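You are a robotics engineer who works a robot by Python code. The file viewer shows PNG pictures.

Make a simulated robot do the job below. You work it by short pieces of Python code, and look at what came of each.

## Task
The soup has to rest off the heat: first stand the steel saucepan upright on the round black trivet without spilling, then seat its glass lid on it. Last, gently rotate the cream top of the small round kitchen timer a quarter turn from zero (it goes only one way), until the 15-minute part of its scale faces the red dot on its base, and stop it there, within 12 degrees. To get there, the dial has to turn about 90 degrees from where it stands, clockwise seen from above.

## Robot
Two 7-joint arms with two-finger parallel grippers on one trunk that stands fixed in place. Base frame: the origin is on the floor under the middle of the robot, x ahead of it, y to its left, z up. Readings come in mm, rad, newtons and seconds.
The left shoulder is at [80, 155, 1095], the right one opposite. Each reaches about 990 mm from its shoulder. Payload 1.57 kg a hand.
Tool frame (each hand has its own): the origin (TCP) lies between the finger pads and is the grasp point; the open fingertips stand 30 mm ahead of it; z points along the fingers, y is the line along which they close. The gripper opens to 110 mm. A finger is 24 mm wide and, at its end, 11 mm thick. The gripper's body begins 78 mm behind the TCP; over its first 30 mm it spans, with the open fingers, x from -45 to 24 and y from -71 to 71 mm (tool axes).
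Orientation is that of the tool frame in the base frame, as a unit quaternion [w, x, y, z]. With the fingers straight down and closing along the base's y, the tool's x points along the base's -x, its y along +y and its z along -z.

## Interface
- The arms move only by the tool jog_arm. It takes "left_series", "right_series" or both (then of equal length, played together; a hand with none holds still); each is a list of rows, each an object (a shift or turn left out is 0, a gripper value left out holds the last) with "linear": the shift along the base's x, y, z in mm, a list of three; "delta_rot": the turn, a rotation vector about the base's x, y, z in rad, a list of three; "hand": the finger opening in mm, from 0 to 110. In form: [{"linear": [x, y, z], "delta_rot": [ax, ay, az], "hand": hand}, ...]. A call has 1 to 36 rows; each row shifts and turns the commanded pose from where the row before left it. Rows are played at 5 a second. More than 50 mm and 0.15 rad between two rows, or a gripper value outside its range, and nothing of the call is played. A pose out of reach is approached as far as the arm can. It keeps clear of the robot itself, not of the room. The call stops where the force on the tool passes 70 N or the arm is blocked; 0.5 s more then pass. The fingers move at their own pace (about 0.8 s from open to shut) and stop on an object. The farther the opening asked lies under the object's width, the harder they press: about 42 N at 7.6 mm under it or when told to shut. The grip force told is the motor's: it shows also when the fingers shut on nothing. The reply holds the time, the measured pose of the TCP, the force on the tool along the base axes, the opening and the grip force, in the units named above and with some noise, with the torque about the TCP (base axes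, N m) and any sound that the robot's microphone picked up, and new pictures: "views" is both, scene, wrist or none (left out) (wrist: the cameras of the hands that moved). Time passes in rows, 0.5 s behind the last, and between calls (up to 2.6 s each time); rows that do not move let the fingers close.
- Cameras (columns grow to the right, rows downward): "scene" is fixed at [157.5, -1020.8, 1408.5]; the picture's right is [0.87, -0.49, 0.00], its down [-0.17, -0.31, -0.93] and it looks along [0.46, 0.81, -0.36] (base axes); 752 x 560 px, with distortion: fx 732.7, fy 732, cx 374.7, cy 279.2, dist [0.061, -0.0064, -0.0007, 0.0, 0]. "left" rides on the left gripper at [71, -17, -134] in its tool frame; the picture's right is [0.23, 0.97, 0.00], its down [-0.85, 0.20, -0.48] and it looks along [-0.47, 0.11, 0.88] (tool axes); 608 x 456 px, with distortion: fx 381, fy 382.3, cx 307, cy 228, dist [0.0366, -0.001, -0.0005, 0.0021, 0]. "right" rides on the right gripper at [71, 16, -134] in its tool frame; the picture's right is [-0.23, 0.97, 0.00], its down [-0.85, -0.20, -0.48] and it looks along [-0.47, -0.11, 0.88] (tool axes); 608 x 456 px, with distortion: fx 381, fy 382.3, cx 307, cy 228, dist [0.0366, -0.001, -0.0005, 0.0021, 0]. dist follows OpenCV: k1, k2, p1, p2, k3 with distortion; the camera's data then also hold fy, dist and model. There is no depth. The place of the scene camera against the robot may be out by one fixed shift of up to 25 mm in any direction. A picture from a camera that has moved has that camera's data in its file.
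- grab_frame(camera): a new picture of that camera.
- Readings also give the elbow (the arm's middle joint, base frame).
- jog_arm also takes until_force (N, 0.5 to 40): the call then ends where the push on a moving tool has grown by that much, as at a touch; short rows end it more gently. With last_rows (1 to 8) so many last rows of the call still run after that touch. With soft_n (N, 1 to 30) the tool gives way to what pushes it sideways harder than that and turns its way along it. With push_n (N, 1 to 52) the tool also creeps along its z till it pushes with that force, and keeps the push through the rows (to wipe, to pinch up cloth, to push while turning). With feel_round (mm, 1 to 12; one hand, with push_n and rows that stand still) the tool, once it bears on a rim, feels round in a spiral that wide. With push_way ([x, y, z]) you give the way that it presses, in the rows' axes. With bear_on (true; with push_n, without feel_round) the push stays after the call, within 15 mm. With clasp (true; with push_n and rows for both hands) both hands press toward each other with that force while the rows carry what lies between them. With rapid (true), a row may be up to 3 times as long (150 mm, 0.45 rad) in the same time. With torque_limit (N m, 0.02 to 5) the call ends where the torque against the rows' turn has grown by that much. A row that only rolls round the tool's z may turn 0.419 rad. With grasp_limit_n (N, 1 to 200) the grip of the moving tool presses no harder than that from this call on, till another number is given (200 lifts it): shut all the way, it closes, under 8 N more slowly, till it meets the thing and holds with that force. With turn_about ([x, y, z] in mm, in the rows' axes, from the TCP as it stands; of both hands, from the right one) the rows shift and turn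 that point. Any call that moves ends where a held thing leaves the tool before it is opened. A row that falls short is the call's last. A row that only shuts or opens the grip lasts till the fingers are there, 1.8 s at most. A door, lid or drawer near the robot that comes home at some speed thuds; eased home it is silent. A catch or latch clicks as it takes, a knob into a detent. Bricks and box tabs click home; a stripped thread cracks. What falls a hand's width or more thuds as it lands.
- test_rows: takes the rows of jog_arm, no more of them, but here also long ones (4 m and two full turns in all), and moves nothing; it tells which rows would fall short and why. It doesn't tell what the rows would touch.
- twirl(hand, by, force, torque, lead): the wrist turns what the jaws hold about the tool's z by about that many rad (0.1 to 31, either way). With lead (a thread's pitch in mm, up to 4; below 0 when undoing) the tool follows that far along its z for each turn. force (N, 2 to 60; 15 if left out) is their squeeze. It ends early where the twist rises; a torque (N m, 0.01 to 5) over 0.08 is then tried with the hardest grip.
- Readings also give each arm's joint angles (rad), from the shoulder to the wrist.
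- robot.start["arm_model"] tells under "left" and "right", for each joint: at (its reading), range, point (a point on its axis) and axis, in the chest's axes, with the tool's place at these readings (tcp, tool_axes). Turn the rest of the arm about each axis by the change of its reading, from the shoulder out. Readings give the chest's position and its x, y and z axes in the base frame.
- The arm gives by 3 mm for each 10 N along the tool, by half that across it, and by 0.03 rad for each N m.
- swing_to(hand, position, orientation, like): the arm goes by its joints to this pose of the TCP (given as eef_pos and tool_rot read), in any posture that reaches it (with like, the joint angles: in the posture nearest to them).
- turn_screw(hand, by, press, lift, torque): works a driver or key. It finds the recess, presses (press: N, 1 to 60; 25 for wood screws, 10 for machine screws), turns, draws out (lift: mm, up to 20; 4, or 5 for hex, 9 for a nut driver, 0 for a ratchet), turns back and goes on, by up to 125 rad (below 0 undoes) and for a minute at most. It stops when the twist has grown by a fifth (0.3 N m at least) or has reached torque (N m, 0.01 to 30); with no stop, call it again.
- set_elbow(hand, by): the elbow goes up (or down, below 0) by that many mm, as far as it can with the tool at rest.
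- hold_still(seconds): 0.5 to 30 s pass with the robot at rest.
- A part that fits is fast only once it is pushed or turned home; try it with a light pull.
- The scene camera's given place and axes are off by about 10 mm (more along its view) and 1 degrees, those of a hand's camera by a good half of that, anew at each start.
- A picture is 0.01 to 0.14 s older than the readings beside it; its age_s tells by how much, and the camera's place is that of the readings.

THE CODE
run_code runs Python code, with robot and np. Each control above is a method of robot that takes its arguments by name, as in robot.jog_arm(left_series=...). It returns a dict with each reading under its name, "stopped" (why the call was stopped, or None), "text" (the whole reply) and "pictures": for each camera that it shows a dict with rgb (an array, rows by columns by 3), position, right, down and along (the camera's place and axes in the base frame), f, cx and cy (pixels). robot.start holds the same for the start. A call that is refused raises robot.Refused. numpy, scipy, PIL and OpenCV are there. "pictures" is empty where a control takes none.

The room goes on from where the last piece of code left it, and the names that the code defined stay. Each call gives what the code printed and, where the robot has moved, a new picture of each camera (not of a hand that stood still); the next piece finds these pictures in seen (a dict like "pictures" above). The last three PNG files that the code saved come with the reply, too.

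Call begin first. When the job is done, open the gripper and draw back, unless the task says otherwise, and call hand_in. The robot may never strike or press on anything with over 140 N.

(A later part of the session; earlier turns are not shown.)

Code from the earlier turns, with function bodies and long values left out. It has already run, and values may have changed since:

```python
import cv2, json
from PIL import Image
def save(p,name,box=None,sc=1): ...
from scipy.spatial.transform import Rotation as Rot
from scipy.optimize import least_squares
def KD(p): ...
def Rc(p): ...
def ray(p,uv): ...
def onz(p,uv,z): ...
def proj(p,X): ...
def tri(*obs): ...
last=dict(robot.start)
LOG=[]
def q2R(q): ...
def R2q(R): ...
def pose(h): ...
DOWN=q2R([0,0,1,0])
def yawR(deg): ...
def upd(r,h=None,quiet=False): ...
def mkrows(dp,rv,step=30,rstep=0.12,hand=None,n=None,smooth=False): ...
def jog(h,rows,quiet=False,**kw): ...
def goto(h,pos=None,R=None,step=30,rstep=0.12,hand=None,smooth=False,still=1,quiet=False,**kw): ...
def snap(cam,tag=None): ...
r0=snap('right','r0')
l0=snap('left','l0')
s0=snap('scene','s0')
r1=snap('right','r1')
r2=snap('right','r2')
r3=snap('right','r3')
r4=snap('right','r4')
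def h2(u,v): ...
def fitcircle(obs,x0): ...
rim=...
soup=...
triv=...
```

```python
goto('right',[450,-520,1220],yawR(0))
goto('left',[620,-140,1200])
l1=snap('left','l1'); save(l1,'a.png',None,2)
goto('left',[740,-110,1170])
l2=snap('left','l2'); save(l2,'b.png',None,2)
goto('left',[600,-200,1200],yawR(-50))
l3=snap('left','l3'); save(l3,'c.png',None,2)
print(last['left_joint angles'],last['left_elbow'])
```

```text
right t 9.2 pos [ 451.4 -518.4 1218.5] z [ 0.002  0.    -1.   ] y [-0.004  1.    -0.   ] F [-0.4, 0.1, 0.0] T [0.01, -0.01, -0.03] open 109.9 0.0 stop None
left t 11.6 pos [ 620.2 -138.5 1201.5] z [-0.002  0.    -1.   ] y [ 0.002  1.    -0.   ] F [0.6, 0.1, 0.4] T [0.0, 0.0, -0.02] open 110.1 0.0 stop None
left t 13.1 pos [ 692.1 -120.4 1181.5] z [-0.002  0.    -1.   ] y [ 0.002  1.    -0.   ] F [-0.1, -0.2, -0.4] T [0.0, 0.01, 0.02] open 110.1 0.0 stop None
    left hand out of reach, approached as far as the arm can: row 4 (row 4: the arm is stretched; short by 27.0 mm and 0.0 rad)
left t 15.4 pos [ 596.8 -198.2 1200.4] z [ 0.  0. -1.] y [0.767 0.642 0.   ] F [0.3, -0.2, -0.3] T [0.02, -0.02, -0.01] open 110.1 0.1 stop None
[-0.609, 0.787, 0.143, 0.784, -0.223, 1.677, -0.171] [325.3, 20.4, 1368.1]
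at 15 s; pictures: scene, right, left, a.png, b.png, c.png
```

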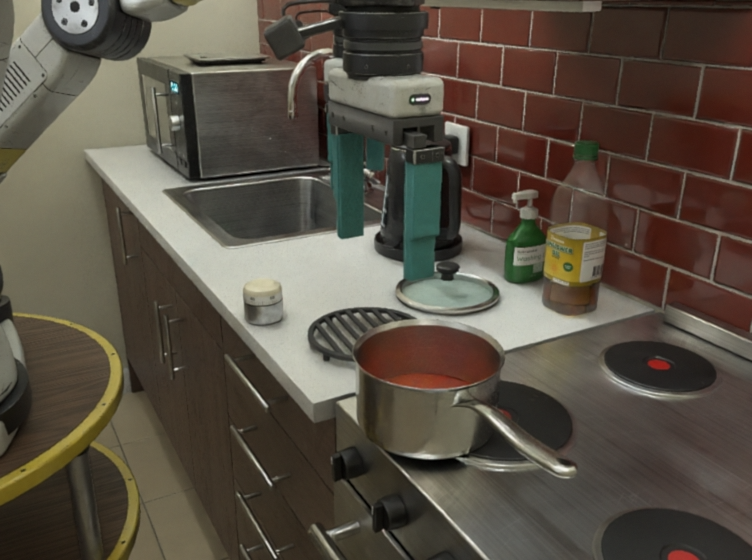

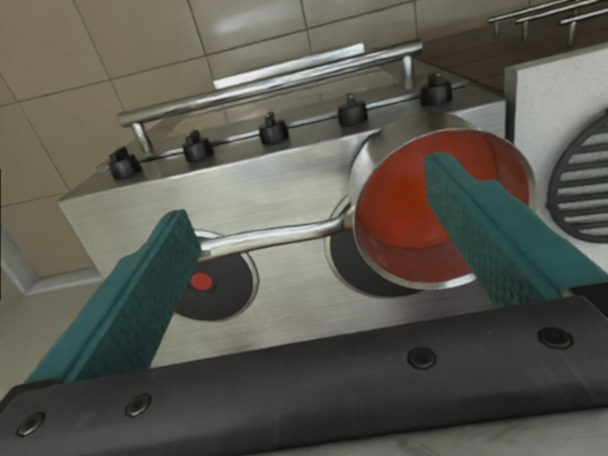

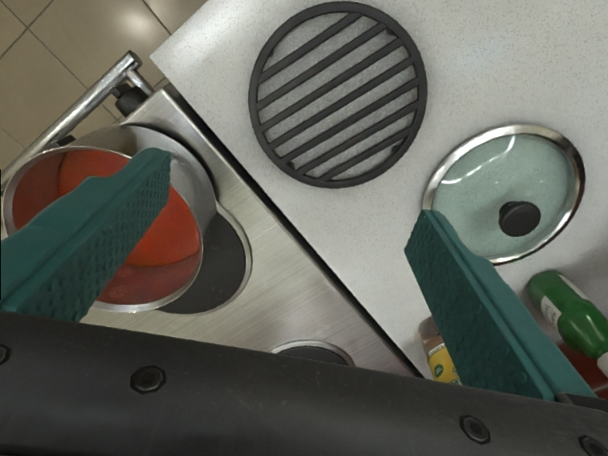

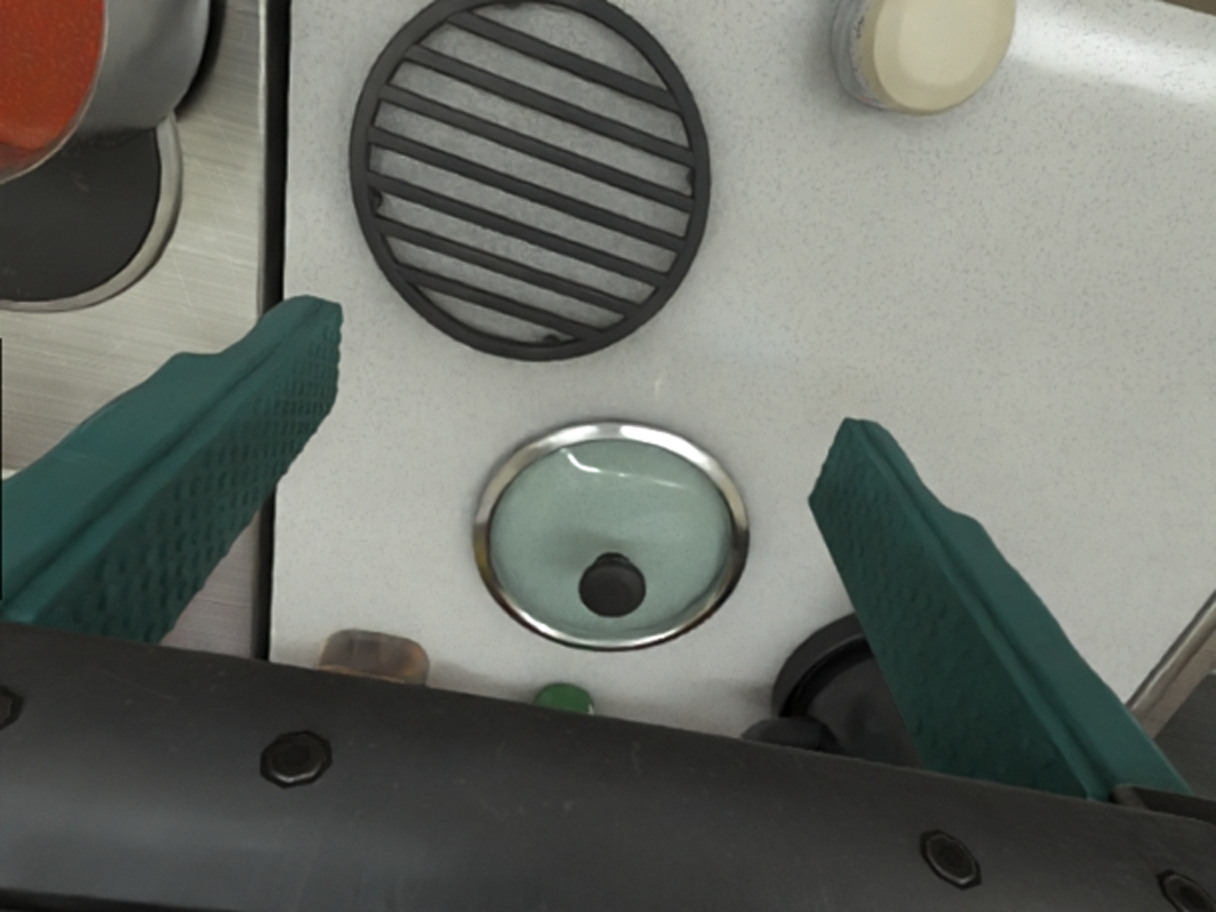

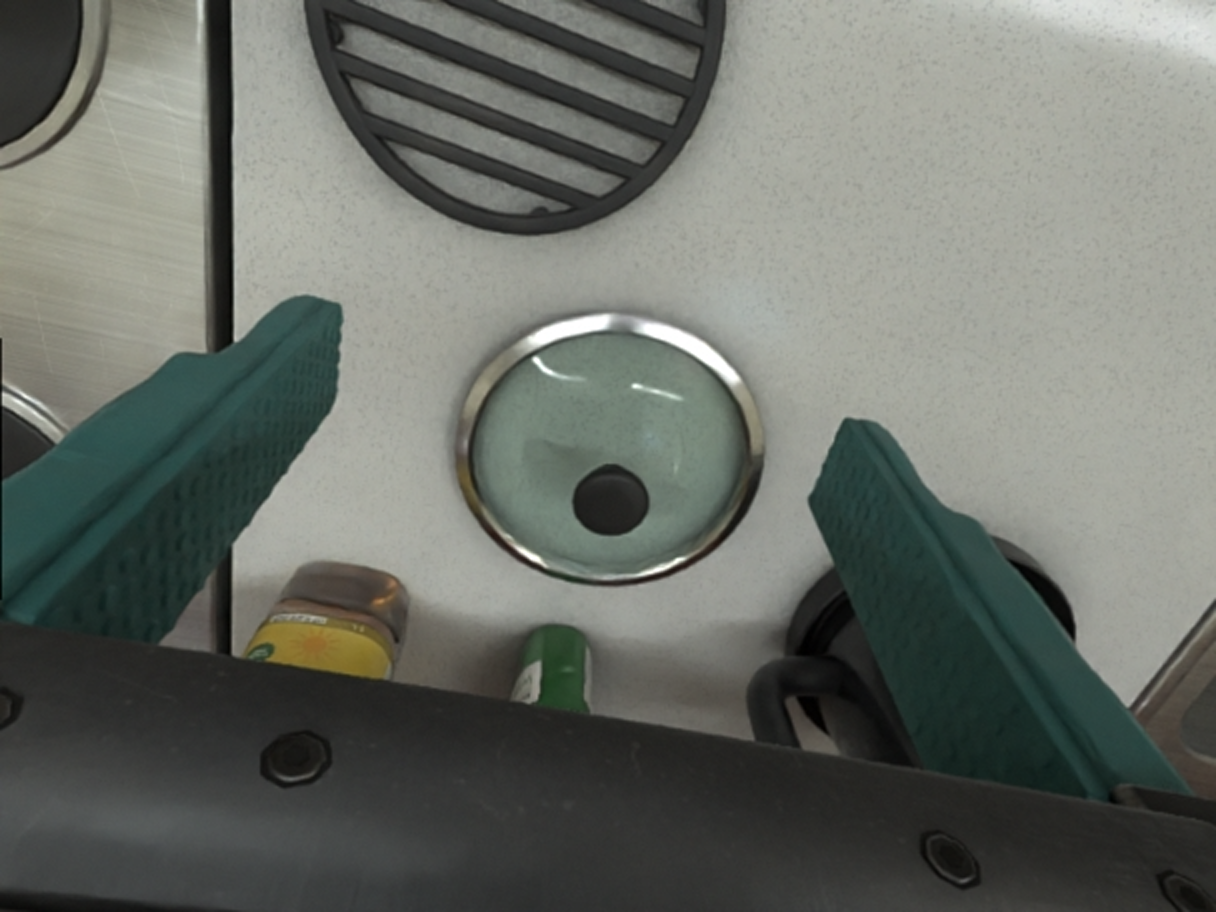

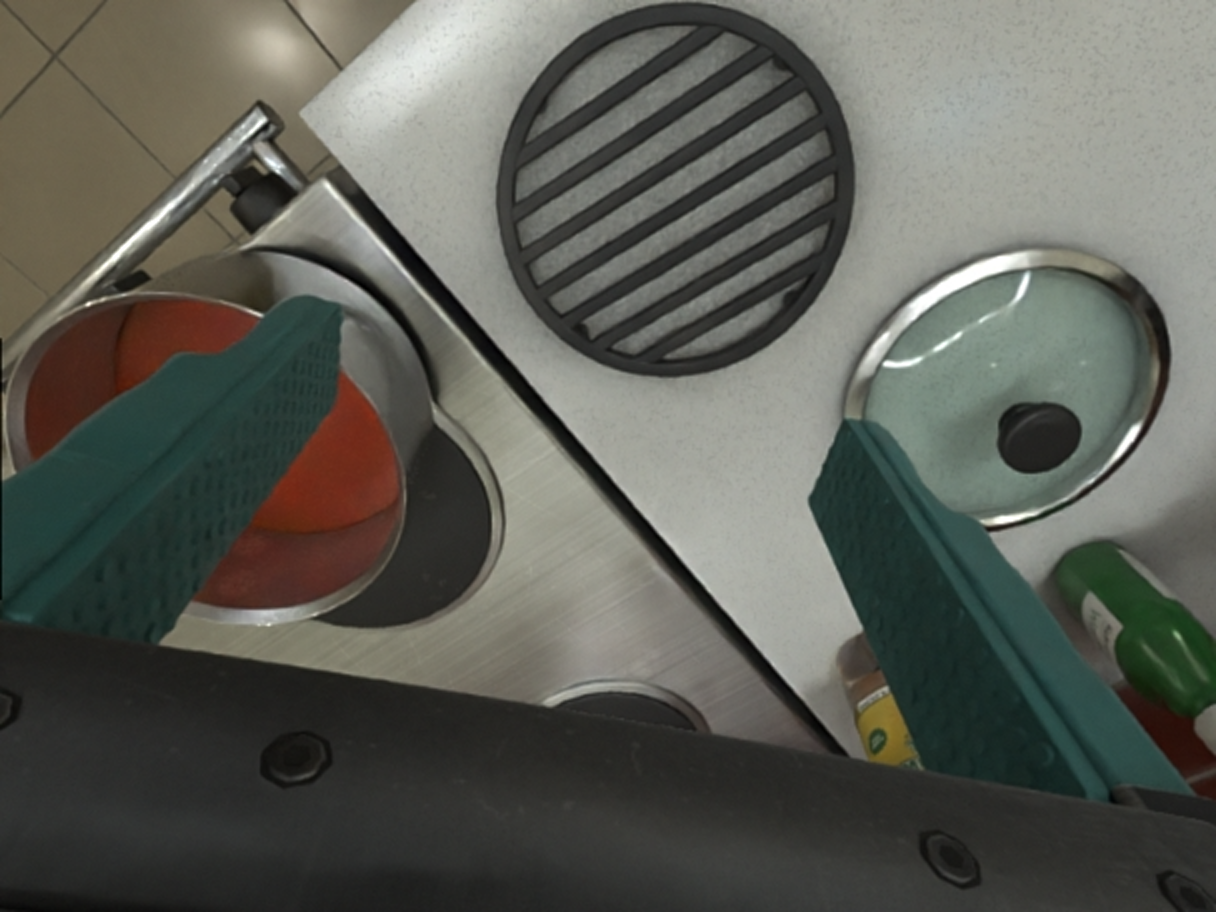

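```python
from scipy.ndimage import map_coordinates, gaussian_filter
CAL={'left':np.zeros(6),'right':np.zeros(6),'scene':np.zeros(6)}
def cal(p,c=None):
    c=CAL[p['cam']] if c is None else c
    R=Rc(p); q=dict(p)
    q['position']=np.array(p['position'])+R.T@c[:3]
    R2=Rot.from_rotvec(c[3:]).as_matrix()@R
    q['right'],q['down'],q['along']=R2
    return q
def circ(c,n=72,a0=0,a1=360):
    a=np.radians(np.linspace(a0,a1,n,endpoint=(a1-a0)<360))
    return np.c_[c[0]+c[3]*np.cos(a),c[1]+c[3]*np.sin(a),np.full(n,c[2])]
def draw(p,sets,name,box=None,sc=2):
    q=cal(p); im=p['rgb']; x0=y0=0
    if box: x0,y0,x1,y1=box; im=im[y0:y1,x0:x1]
    im=cv2.resize(im,None,fx=sc,fy=sc,interpolation=cv2.INTER_CUBIC)
    cols=[(0,255,0),(255,0,255),(0,255,255),(255,255,0),(0,0,255),(255,0,0)]
    for i,X in enumerate(sets):
        X=np.atleast_2d(X)
        ok=((X-q['position'])@q['along'])>20
        if not ok.any(): continue
        for u,v in proj(q,X[ok]):
            if abs(u)<3000 and abs(v)<3000:
                cv2.circle(im,(int(round((u-x0+.5)*sc-.5)),int(round((v-y0+.5)*sc-.5))),1 if len(X)>3 else 3,cols[i%6],-1)
    if name: Image.fromarray(im).save(name)
    return im
H=lambda L:[h2(*a) for a in L]
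def s3(u,v): return (220+(u+.5)/3-.5,220+(v+.5)/3-.5)
PTS={'stovec':[(r0,h2(806,305)),(r1,h2(1069,220)),(r2,h2(1205,149)),(r4,h2(771,83)),(l3,h2(325,177)),(s0,s3(350,543))],
'countc':[(r0,h2(820,253)),(r1,h2(1095,163)),(r4,h2(787,16)),(l3,h2(301,112)),(s0,s3(279,552))],
'red':[(r1,h2(467,569)),(r2,h2(417,605)),(r3,h2(115,198)),(r4,h2(181,490))],
'knob':[(l1,h2(612,589)),(l2,h2(610,503)),(l3,h2(1042,439)),(s0,s3(684,137))],
'hole':[(r1,h2(497,519)),(r2,h2(430,551)),(r3,h2(203,112)),(r4,h2(100,404)),(s0,s3(1035,738))]}
CIR={'rim':([577,-412,1018,87],rim+[(l3,H([(407,490),(260,625),(150,291),(370,400),(355,594),(8,410)])),(s0,[s3(*a) for a in [(398,400),(625,296),(855,405),(630,517),(470,484),(790,488),(480,314),(770,322)]])]),
'triv':([621,-181,930,88],triv+[(l1,H([(350,170),(711,180),(540,361),(410,305),(660,308),(400,32),(660,48)])),(l2,H([(535,235),(400,187),(660,178),(305,10),(725,10)])),(l3,H([(497,190),(854,180),(680,2),(665,377),(545,318),(795,318),(550,62),(800,52)])),(s0,[s3(*a) for a in [(264,345),(430,261),(320,282),(550,278)]])]),
'lid':([830,-90,915,88],[(l1,H([(473,535),(749,535),(610,419),(610,651),(510,455),(710,452),(515,618),(710,616)])),(l2,H([(456,450),(765,450),(610,312),(610,586),(500,353),(720,352),(500,545),(720,546)])),(l3,H([(1040,249),(1171,350),(1000,530),(900,310),(1120,470)])),(l0,H([(250,615),(515,635),(370,521)])),(s0,[s3(*a) for a in [(526,212),(840,218),(690,284)]])])}
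def BA(PTS,CIR):
    pk=list(PTS);ck=list(CIR);cams=['left','right','scene']
    x0=np.r_[np.concatenate([CAL[c] for c in cams]),np.concatenate([tri(*[(cal(p),u) for p,u in PTS[k]])[0] for k in pk]),np.concatenate([CIR[k][0] for k in ck])]
    def res(x):
        C={c:x[6*i:6*i+6] for i,c in enumerate(cams)};o=[];j=18
        for k in pk:
            for p,uv in PTS[k]: o+=list(proj(cal(p,C[p['cam']]),x[j:j+3])[0]-uv)
            j+=3
        for k in ck:
            c=x[j:j+4];j+=4
            for p,uvs in CIR[k][1]:
                q=cal(p,C[p['cam']])
                for uv in uvs:
                    X=onz(q,uv,c[2]);a=np.arctan2(X[1]-c[1],X[0]-c[0])
                    e=proj(q,[[c[0]+c[3]*np.cos(b),c[1]+c[3]*np.sin(b),c[2]] for b in (a,a+.01)])
                    t=e[1]-e[0];t/=np.linalg.norm(t);d=np.array(uv)-e[0]
                    o.append(t[0]*d[1]-t[1]*d[0])
        for c in cams:
            sp,sr=(20,.015) if c=='scene' else (4,.008)
            o+=list(C[c][:3]/sp)+list(C[c][3:]/sr)
        return np.array(o)
    r=least_squares(res,x0,loss='soft_l1',x_scale='jac')
    x=r.x;out={};j=18
    for i,c in enumerate(cams): CAL[c]=x[6*i:6*i+6]
    for k in pk: out[k]=x[j:j+3];j+=3
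    for k in ck: out[k]=x[j:j+4];j+=4
    print('rms',np.sqrt(np.mean(r.fun**2)))
    for c in cams: print(c,CAL[c][:3].round(1),np.degrees(CAL[c][3:]).round(2))
    for k in out: print(k,out[k].round(1))
    return out
O=BA(PTS,CIR)
sets=[circ(O['rim']),circ(O['triv']),circ(O['lid']),O['knob'],O['hole'],O['countc']]
draw(s0,sets,'a.png',(220,220,620,500),3);draw(r4,sets,'b.png');draw(l3,sets,'c.png');
```

```text
rms 0.8534524077947595
left [ 3.5 -0.2  2.5] [-0.02 -1.    0.26]
right [-0.6 -1.8 -4.4] [ 0.01 -0.59 -0.09]
scene [  8.4   3.3 -22. ] [1.04 0.41 0.48]
stovec [ 505.  -305.9  914.4]
countc [ 477.  -293.9  912.7]
red [ 656.2 -715.5  920.9]
knob [828.4 -77.9 967.1]
hole [ 560.3 -652.7 1020.8]
rim [ 576.  -408.3 1016.5   88.3]
triv [ 622.7 -169.7  929.3   89.9]
lid [830.3 -77.3 918.8  91.2]
at 15 s; pictures: a.png, b.png, c.png
```

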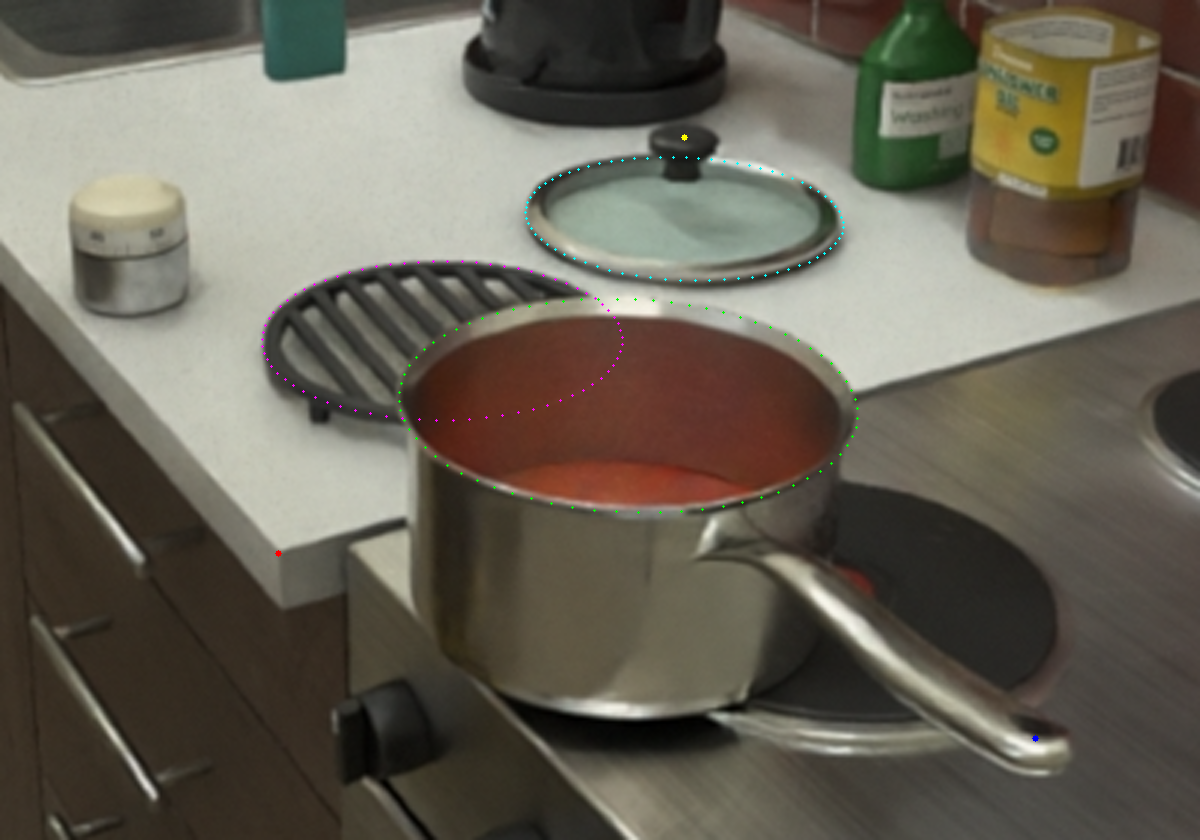

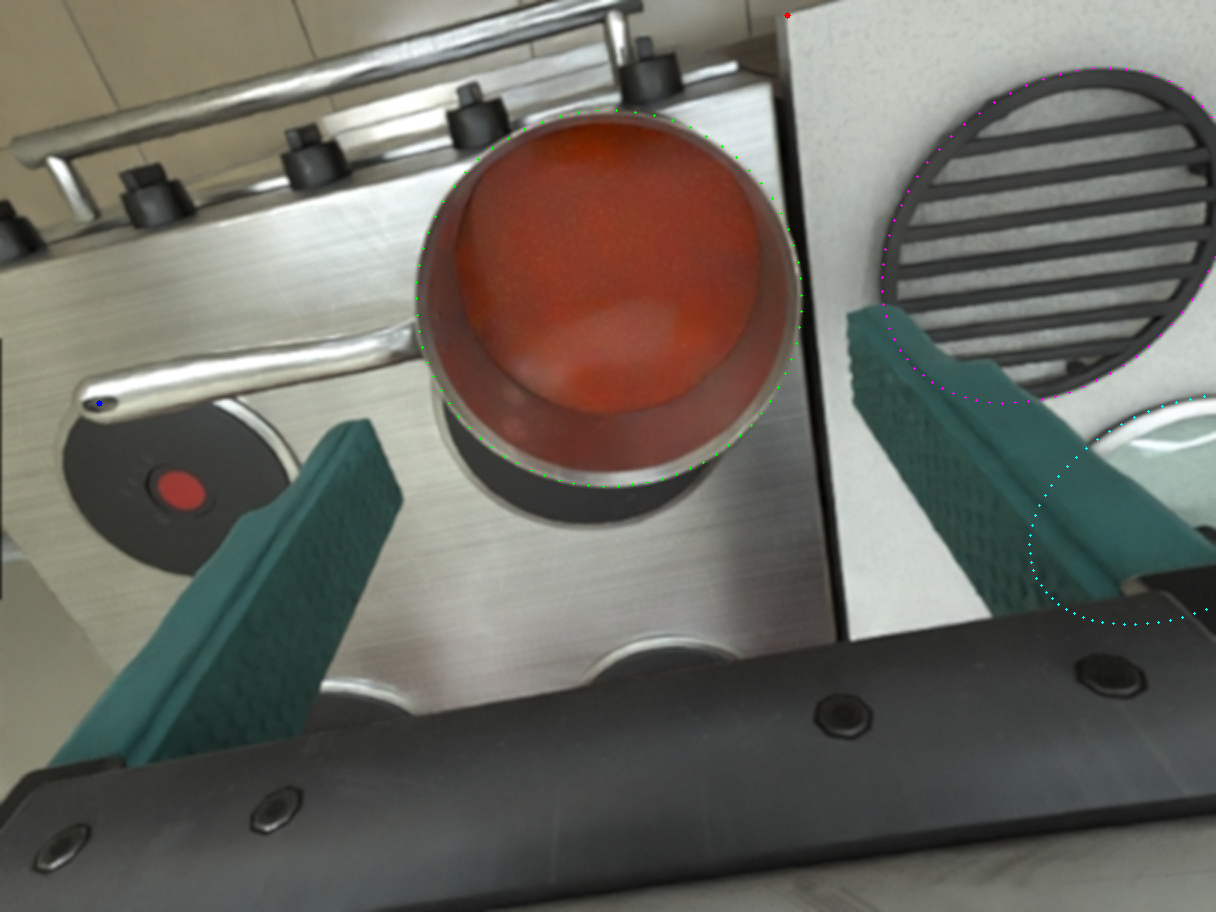

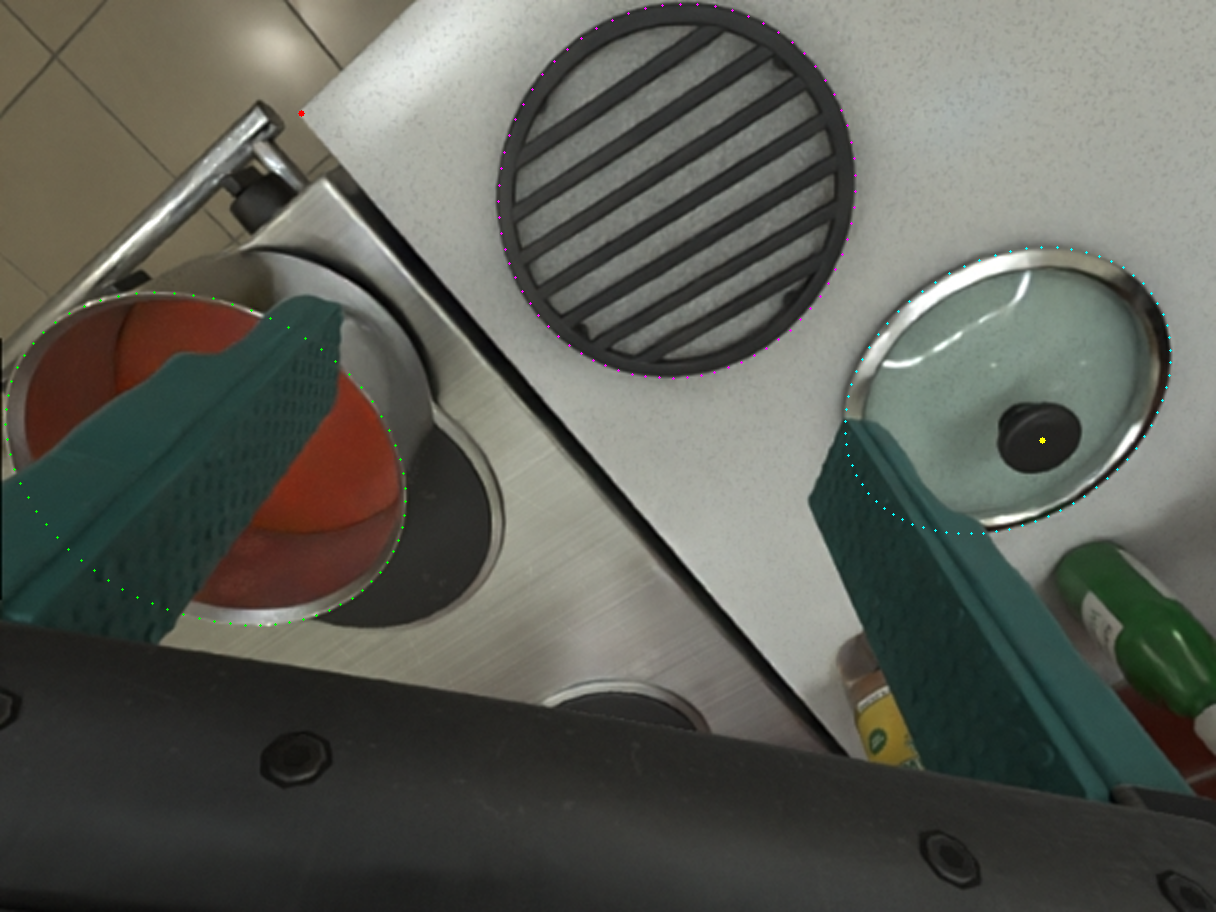

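```python
goto('left',[500,20,1220],yawR(0))
print('wall corner',onz(cal(r1),h2(80,590),0),onz(cal(r1),h2(5,450),0),'stove end',onz(cal(r1),h2(202,415),914))
def frame(z,y):
    z=np.array(z,float);z/=np.linalg.norm(z);y=np.array(y,float);y-=z*(y@z);y/=np.linalg.norm(y)
    return Rot.from_matrix(np.c_[np.cross(y,z),y,z])
def azel(a,e=0):
    a,e=np.radians([a,e]);return np.array([np.cos(a)*np.cos(e),np.sin(a)*np.cos(e),np.sin(e)])
def test(h,seq):
    p,R=pose(h);rows=[]
    for P,Q in seq:
        P=np.array(P,float);Q=R if Q is None else Q
        rows.append({'linear':(P-p).tolist(),'delta_rot':(Q*R.inv()).as_rotvec().tolist()});p,R=P,Q
    r=robot.test_rows(**{h+'_series':rows});print(r['text']);return r
for ysign in (1,-1):
    G=frame(azel(46,-8),[0,0,ysign])
    print(ysign,np.degrees((G*pose('right')[1].inv()).magnitude()))
    test('right',[([470,-620,1200],G),([470,-640,1020],G),([560,-560,1010],G),([560,-560,1080],G),([607,-320,1080],G),([607,-320,1020],G)])
```

```text
left t 17.5 pos [ 502.7   19.  1219.3] z [-0.002  0.002 -1.   ] y [-0.004  1.     0.002] F [0.5, -0.4, -0.2] T [0.04, 0.03, 0.01] open 110.1 0.0 stop None
wall corner [ 1133.06587154 -1915.40839381     0.        ] [  788.04698936 -1866.21291211     0.        ] stove end [ 503.23726271 -846.36104056  914.        ]
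1 91.23691921108325
every row is in reach
-1 146.91502580784328
every row is in reach
at 17 s; pictures: scene, left
```

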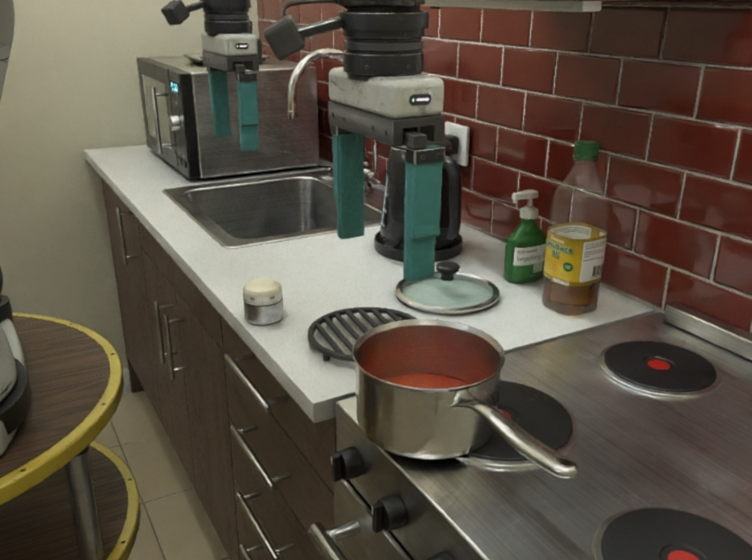

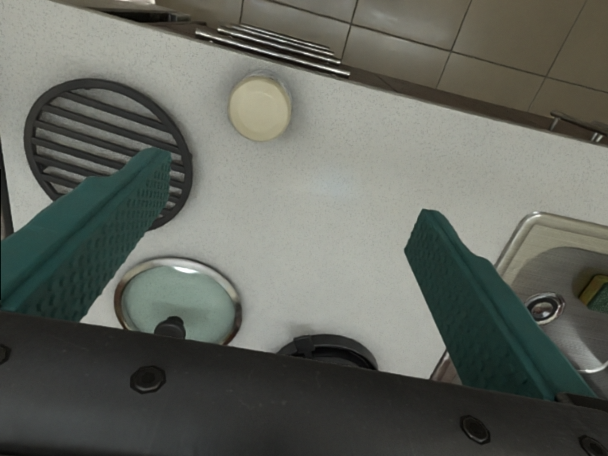

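```python
G=frame(azel(46,-8),[0,0,1])
goto('right',[450,-620,1170],G)
r5=snap('right','r5'); save(r5,'a.png',None,2)
print(last['right_joint angles'],last['right_elbow'])
goto('right',[450,-640,1030],G,step=25)
r6=snap('right','r6'); save(r6,'b.png',None,2)
print(last['right_joint angles'],last['right_elbow'])
```

```text
right t 20.9 pos [ 449.4 -622.6 1171.9] z [ 0.689  0.711 -0.14 ] y [0.105 0.093 0.99 ] F [0.0, -0.5, 1.0] T [0.01, 0.03, 0.02] open 109.9 0.0 stop None
[1.346, 0.761, 0.176, 1.061, 1.093, 1.878, -0.454] [153.6, -480.6, 1303.5]
right t 22.6 pos [ 446.7 -640.  1025.9] z [ 0.689  0.711 -0.14 ] y [0.093 0.105 0.99 ] F [0.8, -0.5, 0.2] T [0.0, -0.01, -0.01] open 109.9 0.1 stop None
[1.347, 0.998, 0.154, 1.007, 1.016, 1.824, -0.656] [163.2, -522.5, 1216.7]
at 23 s; pictures: scene, right, a.png, b.png
```

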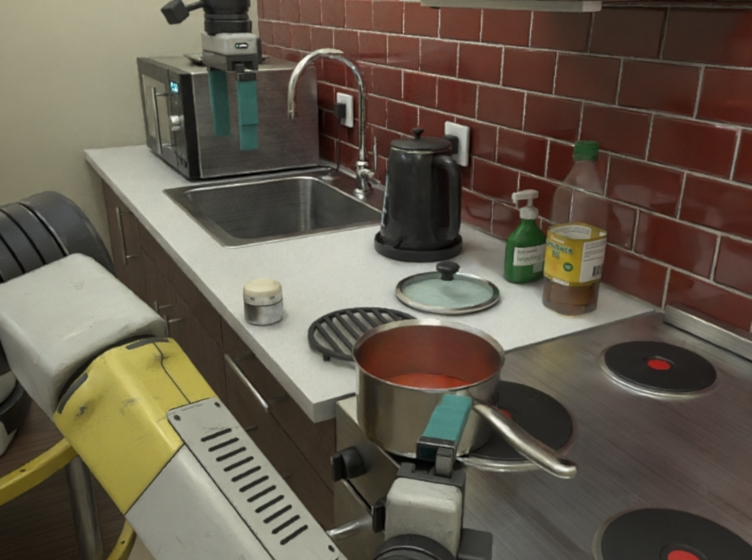

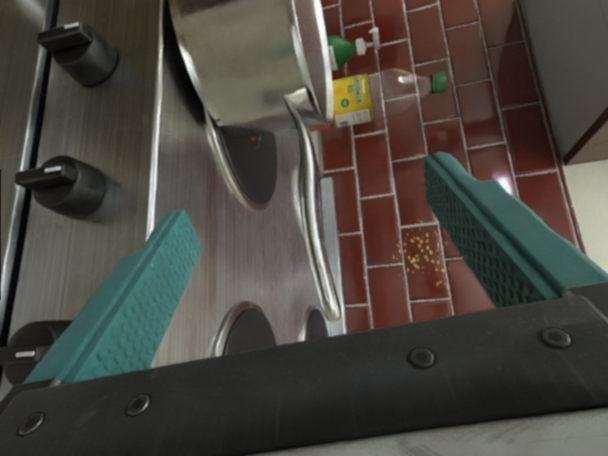

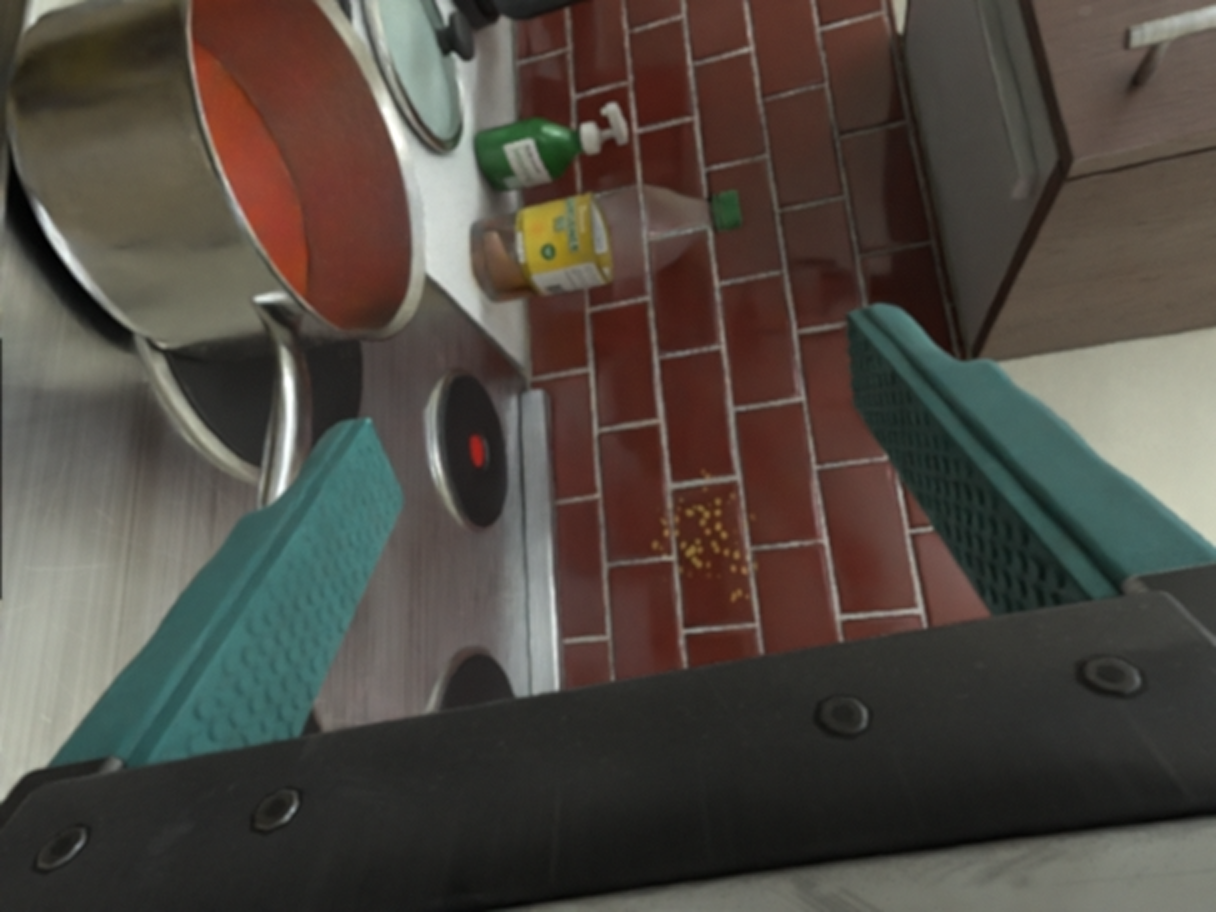

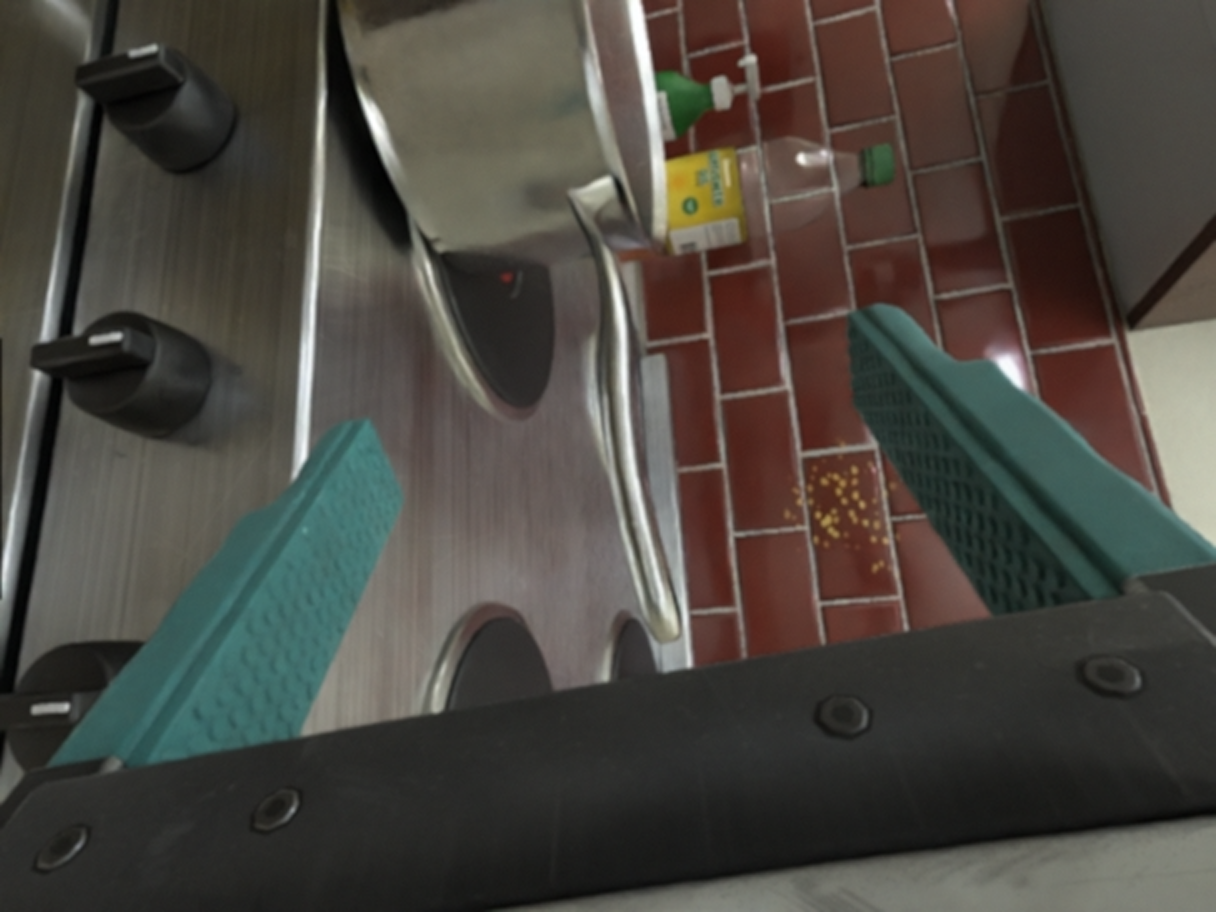

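```python
PTS['stovec']
PTS['red2']=[(r5,h2(477,452)),(s0,(659,364))]
C=O['rim'][:3].copy(); u=np.r_[O['hole'][:2]-C[:2],0];u/=np.linalg.norm(u); nrm=np.cross([0,0,1],u)
print(u,np.degrees(np.arctan2(-u[1],-u[0])))
def rectify(p,org,ex,ey,xr,yr,res=4):
    xs=np.arange(xr[0],xr[1],1/res);ys=np.arange(yr[1],yr[0],-1/res)
    X,Y=np.meshgrid(xs,ys);P=org+X[...,None]*ex+Y[...,None]*ey
    uv=proj(cal(p),P.reshape(-1,3)).reshape(X.shape+(2,)).astype(np.float32)
    im=cv2.remap(p['rgb'],uv[...,0],uv[...,1],cv2.INTER_CUBIC)
    return im
def grid(im,xr,yr,res,st=20):
    im=im.copy()
    for x in range(int(np.ceil(xr[0]/st))*st,int(xr[1]),st):
        for y in range(int(np.ceil(yr[0]/st))*st,int(yr[1]),st):
            cv2.drawMarker(im,(int((x-xr[0])*res),int((yr[1]-y)*res)),(0,255,0),cv2.MARKER_CROSS,7,1)
        cv2.putText(im,str(x),(int((x-xr[0])*res)-10,12),0,.4,(255,255,0),1)
    for y in range(int(np.ceil(yr[0]/st))*st,int(yr[1]),st): cv2.putText(im,str(y),(0,int((yr[1]-y)*res)+4),0,.4,(255,255,0),1)
    return im
xr=(60,280);yr=(970,1045)
a=grid(rectify(r6,np.r_[C[:2],0],u,np.array([0,0,1.]),xr,yr,5),xr,yr,5,10)
sl=np.array([u[0],u[1],0.12]);
b=[grid(rectify(p,np.r_[C[:2],990],sl,nrm,xr,(-25,25),5),xr,(-25,25),5,10) for p in (r3,r4)]
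Image.fromarray(np.vstack([a]+b)).save('a.png')
print('cab corner',tri((cal(r5),h2(972,358)),(cal(r6),h2(1130,328))))
for uv in [(1068,165)]: 
    o,d=ray(cal(r5),h2(*uv)); print([ (o+d*t).round() for t in (450,500,550,600)])
```

```text
[-0.0640755  -0.99794505  0.        ] 86.32622747171
cab corner (array([1084.7, -377.7, 1393.7]), [1.4, 1.4])
[array([ 665., -444., 1352.]), array([ 705., -419., 1368.]), array([ 745., -394., 1384.]), array([ 786., -369., 1400.])]
at 23 s; pictures: a.png
```

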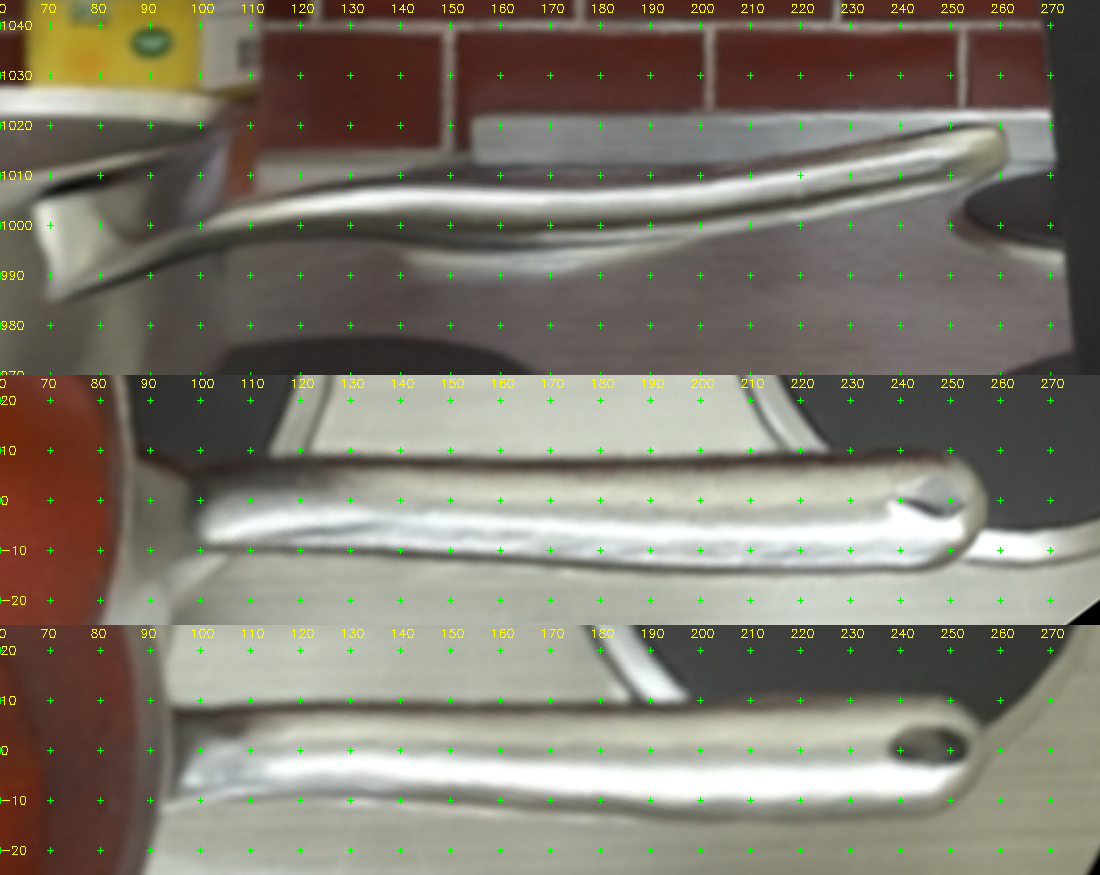

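```python
G=frame(azel(47.5,0),[0,0,1]); zt=G.as_matrix()[:,2]
X=np.r_[C[:2],1004]+u*138
T=X-10*zt; print(T)
goto('right',T-100*zt,G,hand=64,step=20)
r7=snap('right','r7'); save(r7,'a.png',None,2)
goto('right',T-40*zt,G,step=10,until_force=5)
r8=snap('right','r8'); 
draw(r8,[np.array([np.r_[C[:2],1004]+u*s for s in range(100,260,5)]),circ(O['rim'])],'b.png');
print(last['right_joint angles'],last['right_elbow'])
```

```text
[ 560.42066837 -553.34175015 1004.        ]
right t 23.7 pos [ 495.  -626.7 1006.3] z [ 0.674  0.739 -0.002] y [0.002 0.001 1.   ] F [0.0, -0.1, 0.1] T [0.04, 0.0, 0.02] open 64.4 0.0 stop None
right t 26.5 pos [ 534.2 -582.9 1004.6] z [ 0.674  0.739 -0.003] y [0.002 0.002 1.   ] F [-0.5, 0.3, 0.5] T [0.02, 0.03, -0.03] open 64.4 0.0 stop None
[1.243, 1.066, 0.234, 1.068, 1.094, 1.73, -0.684] [203.0, -514.5, 1193.3]
at 26 s; pictures: scene, right, a.png, b.png
```

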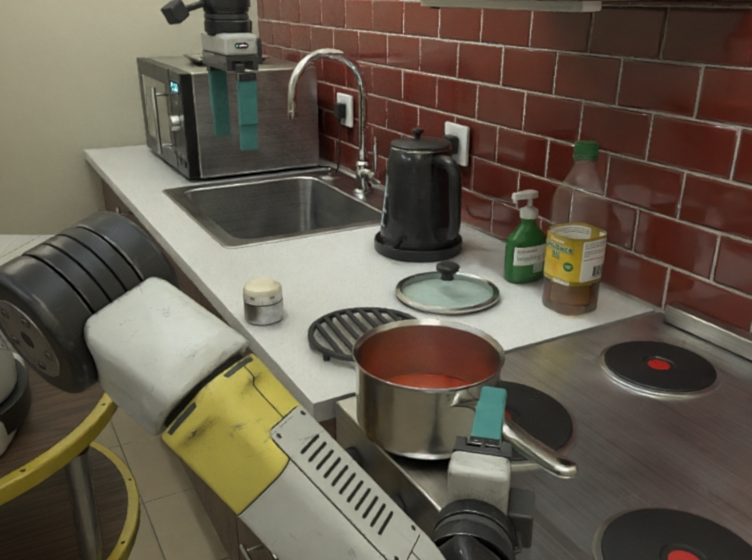

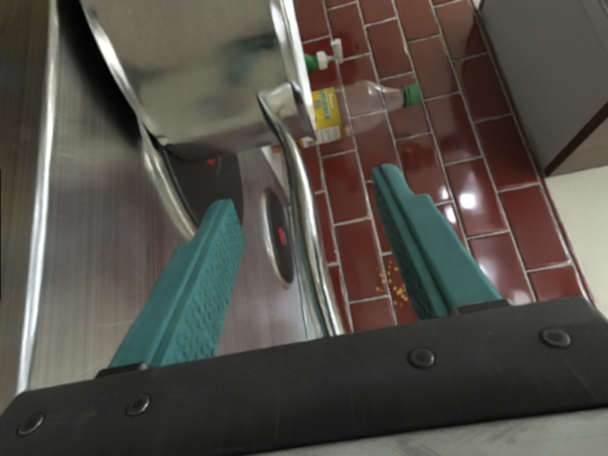

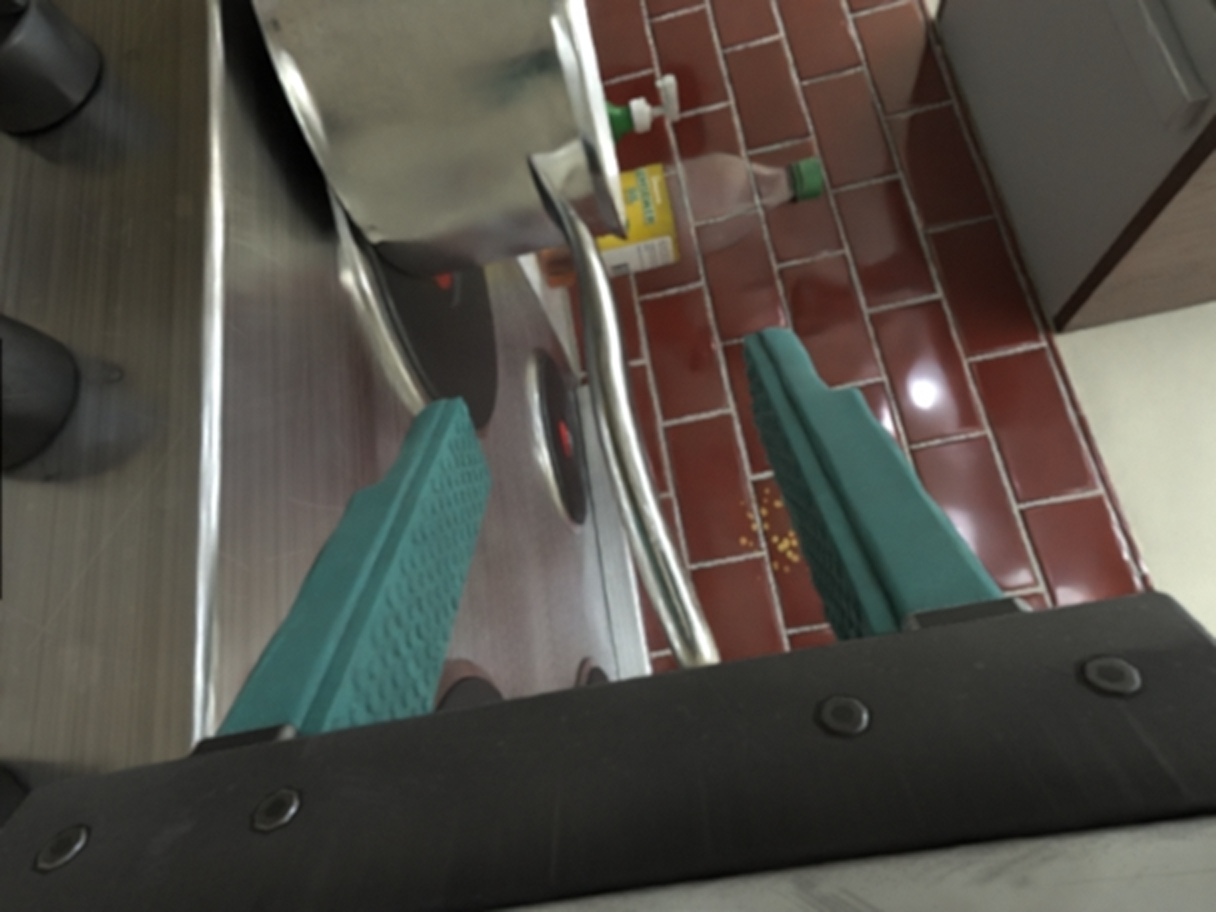

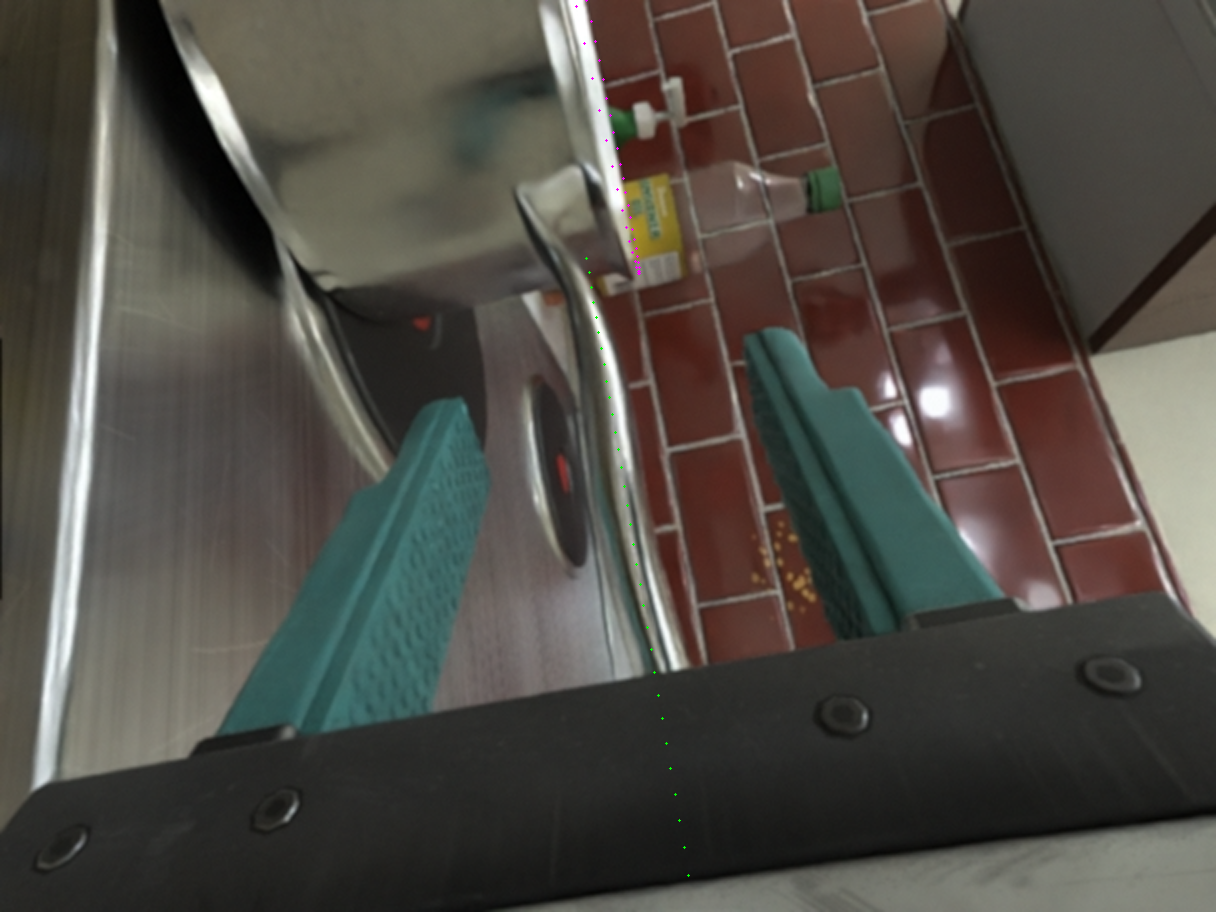

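```python
goto('right',T+[0,0,-0.5],G,step=8,until_force=4)
r9=snap('right','r9')
def fingers(p,op):
    P=np.array([[sx*12,sy*op/2,z] for sx in(-1,1) for sy in(-1,1) for z in np.arange(-30,31,5)])
    return p['tcp']+p['Rt'].apply(P)
draw(r9,[np.array([np.r_[C[:2],1004]+u*s for s in range(100,260,5)]),fingers(r9,64.4)],'b.png');
s1=snap('scene');save(s1,'a.png',(400,340,640,560),4)
```

```text
right t 28.4 pos [ 558.8 -552.8 1004. ] z [0.674 0.739 0.01 ] y [-0.005 -0.009  1.   ] F [-0.1, 0.3, 0.2] T [-0.01, 0.0, 0.01] open 64.4 0.0 stop None
at 28 s; pictures: scene, right, b.png, a.png
```

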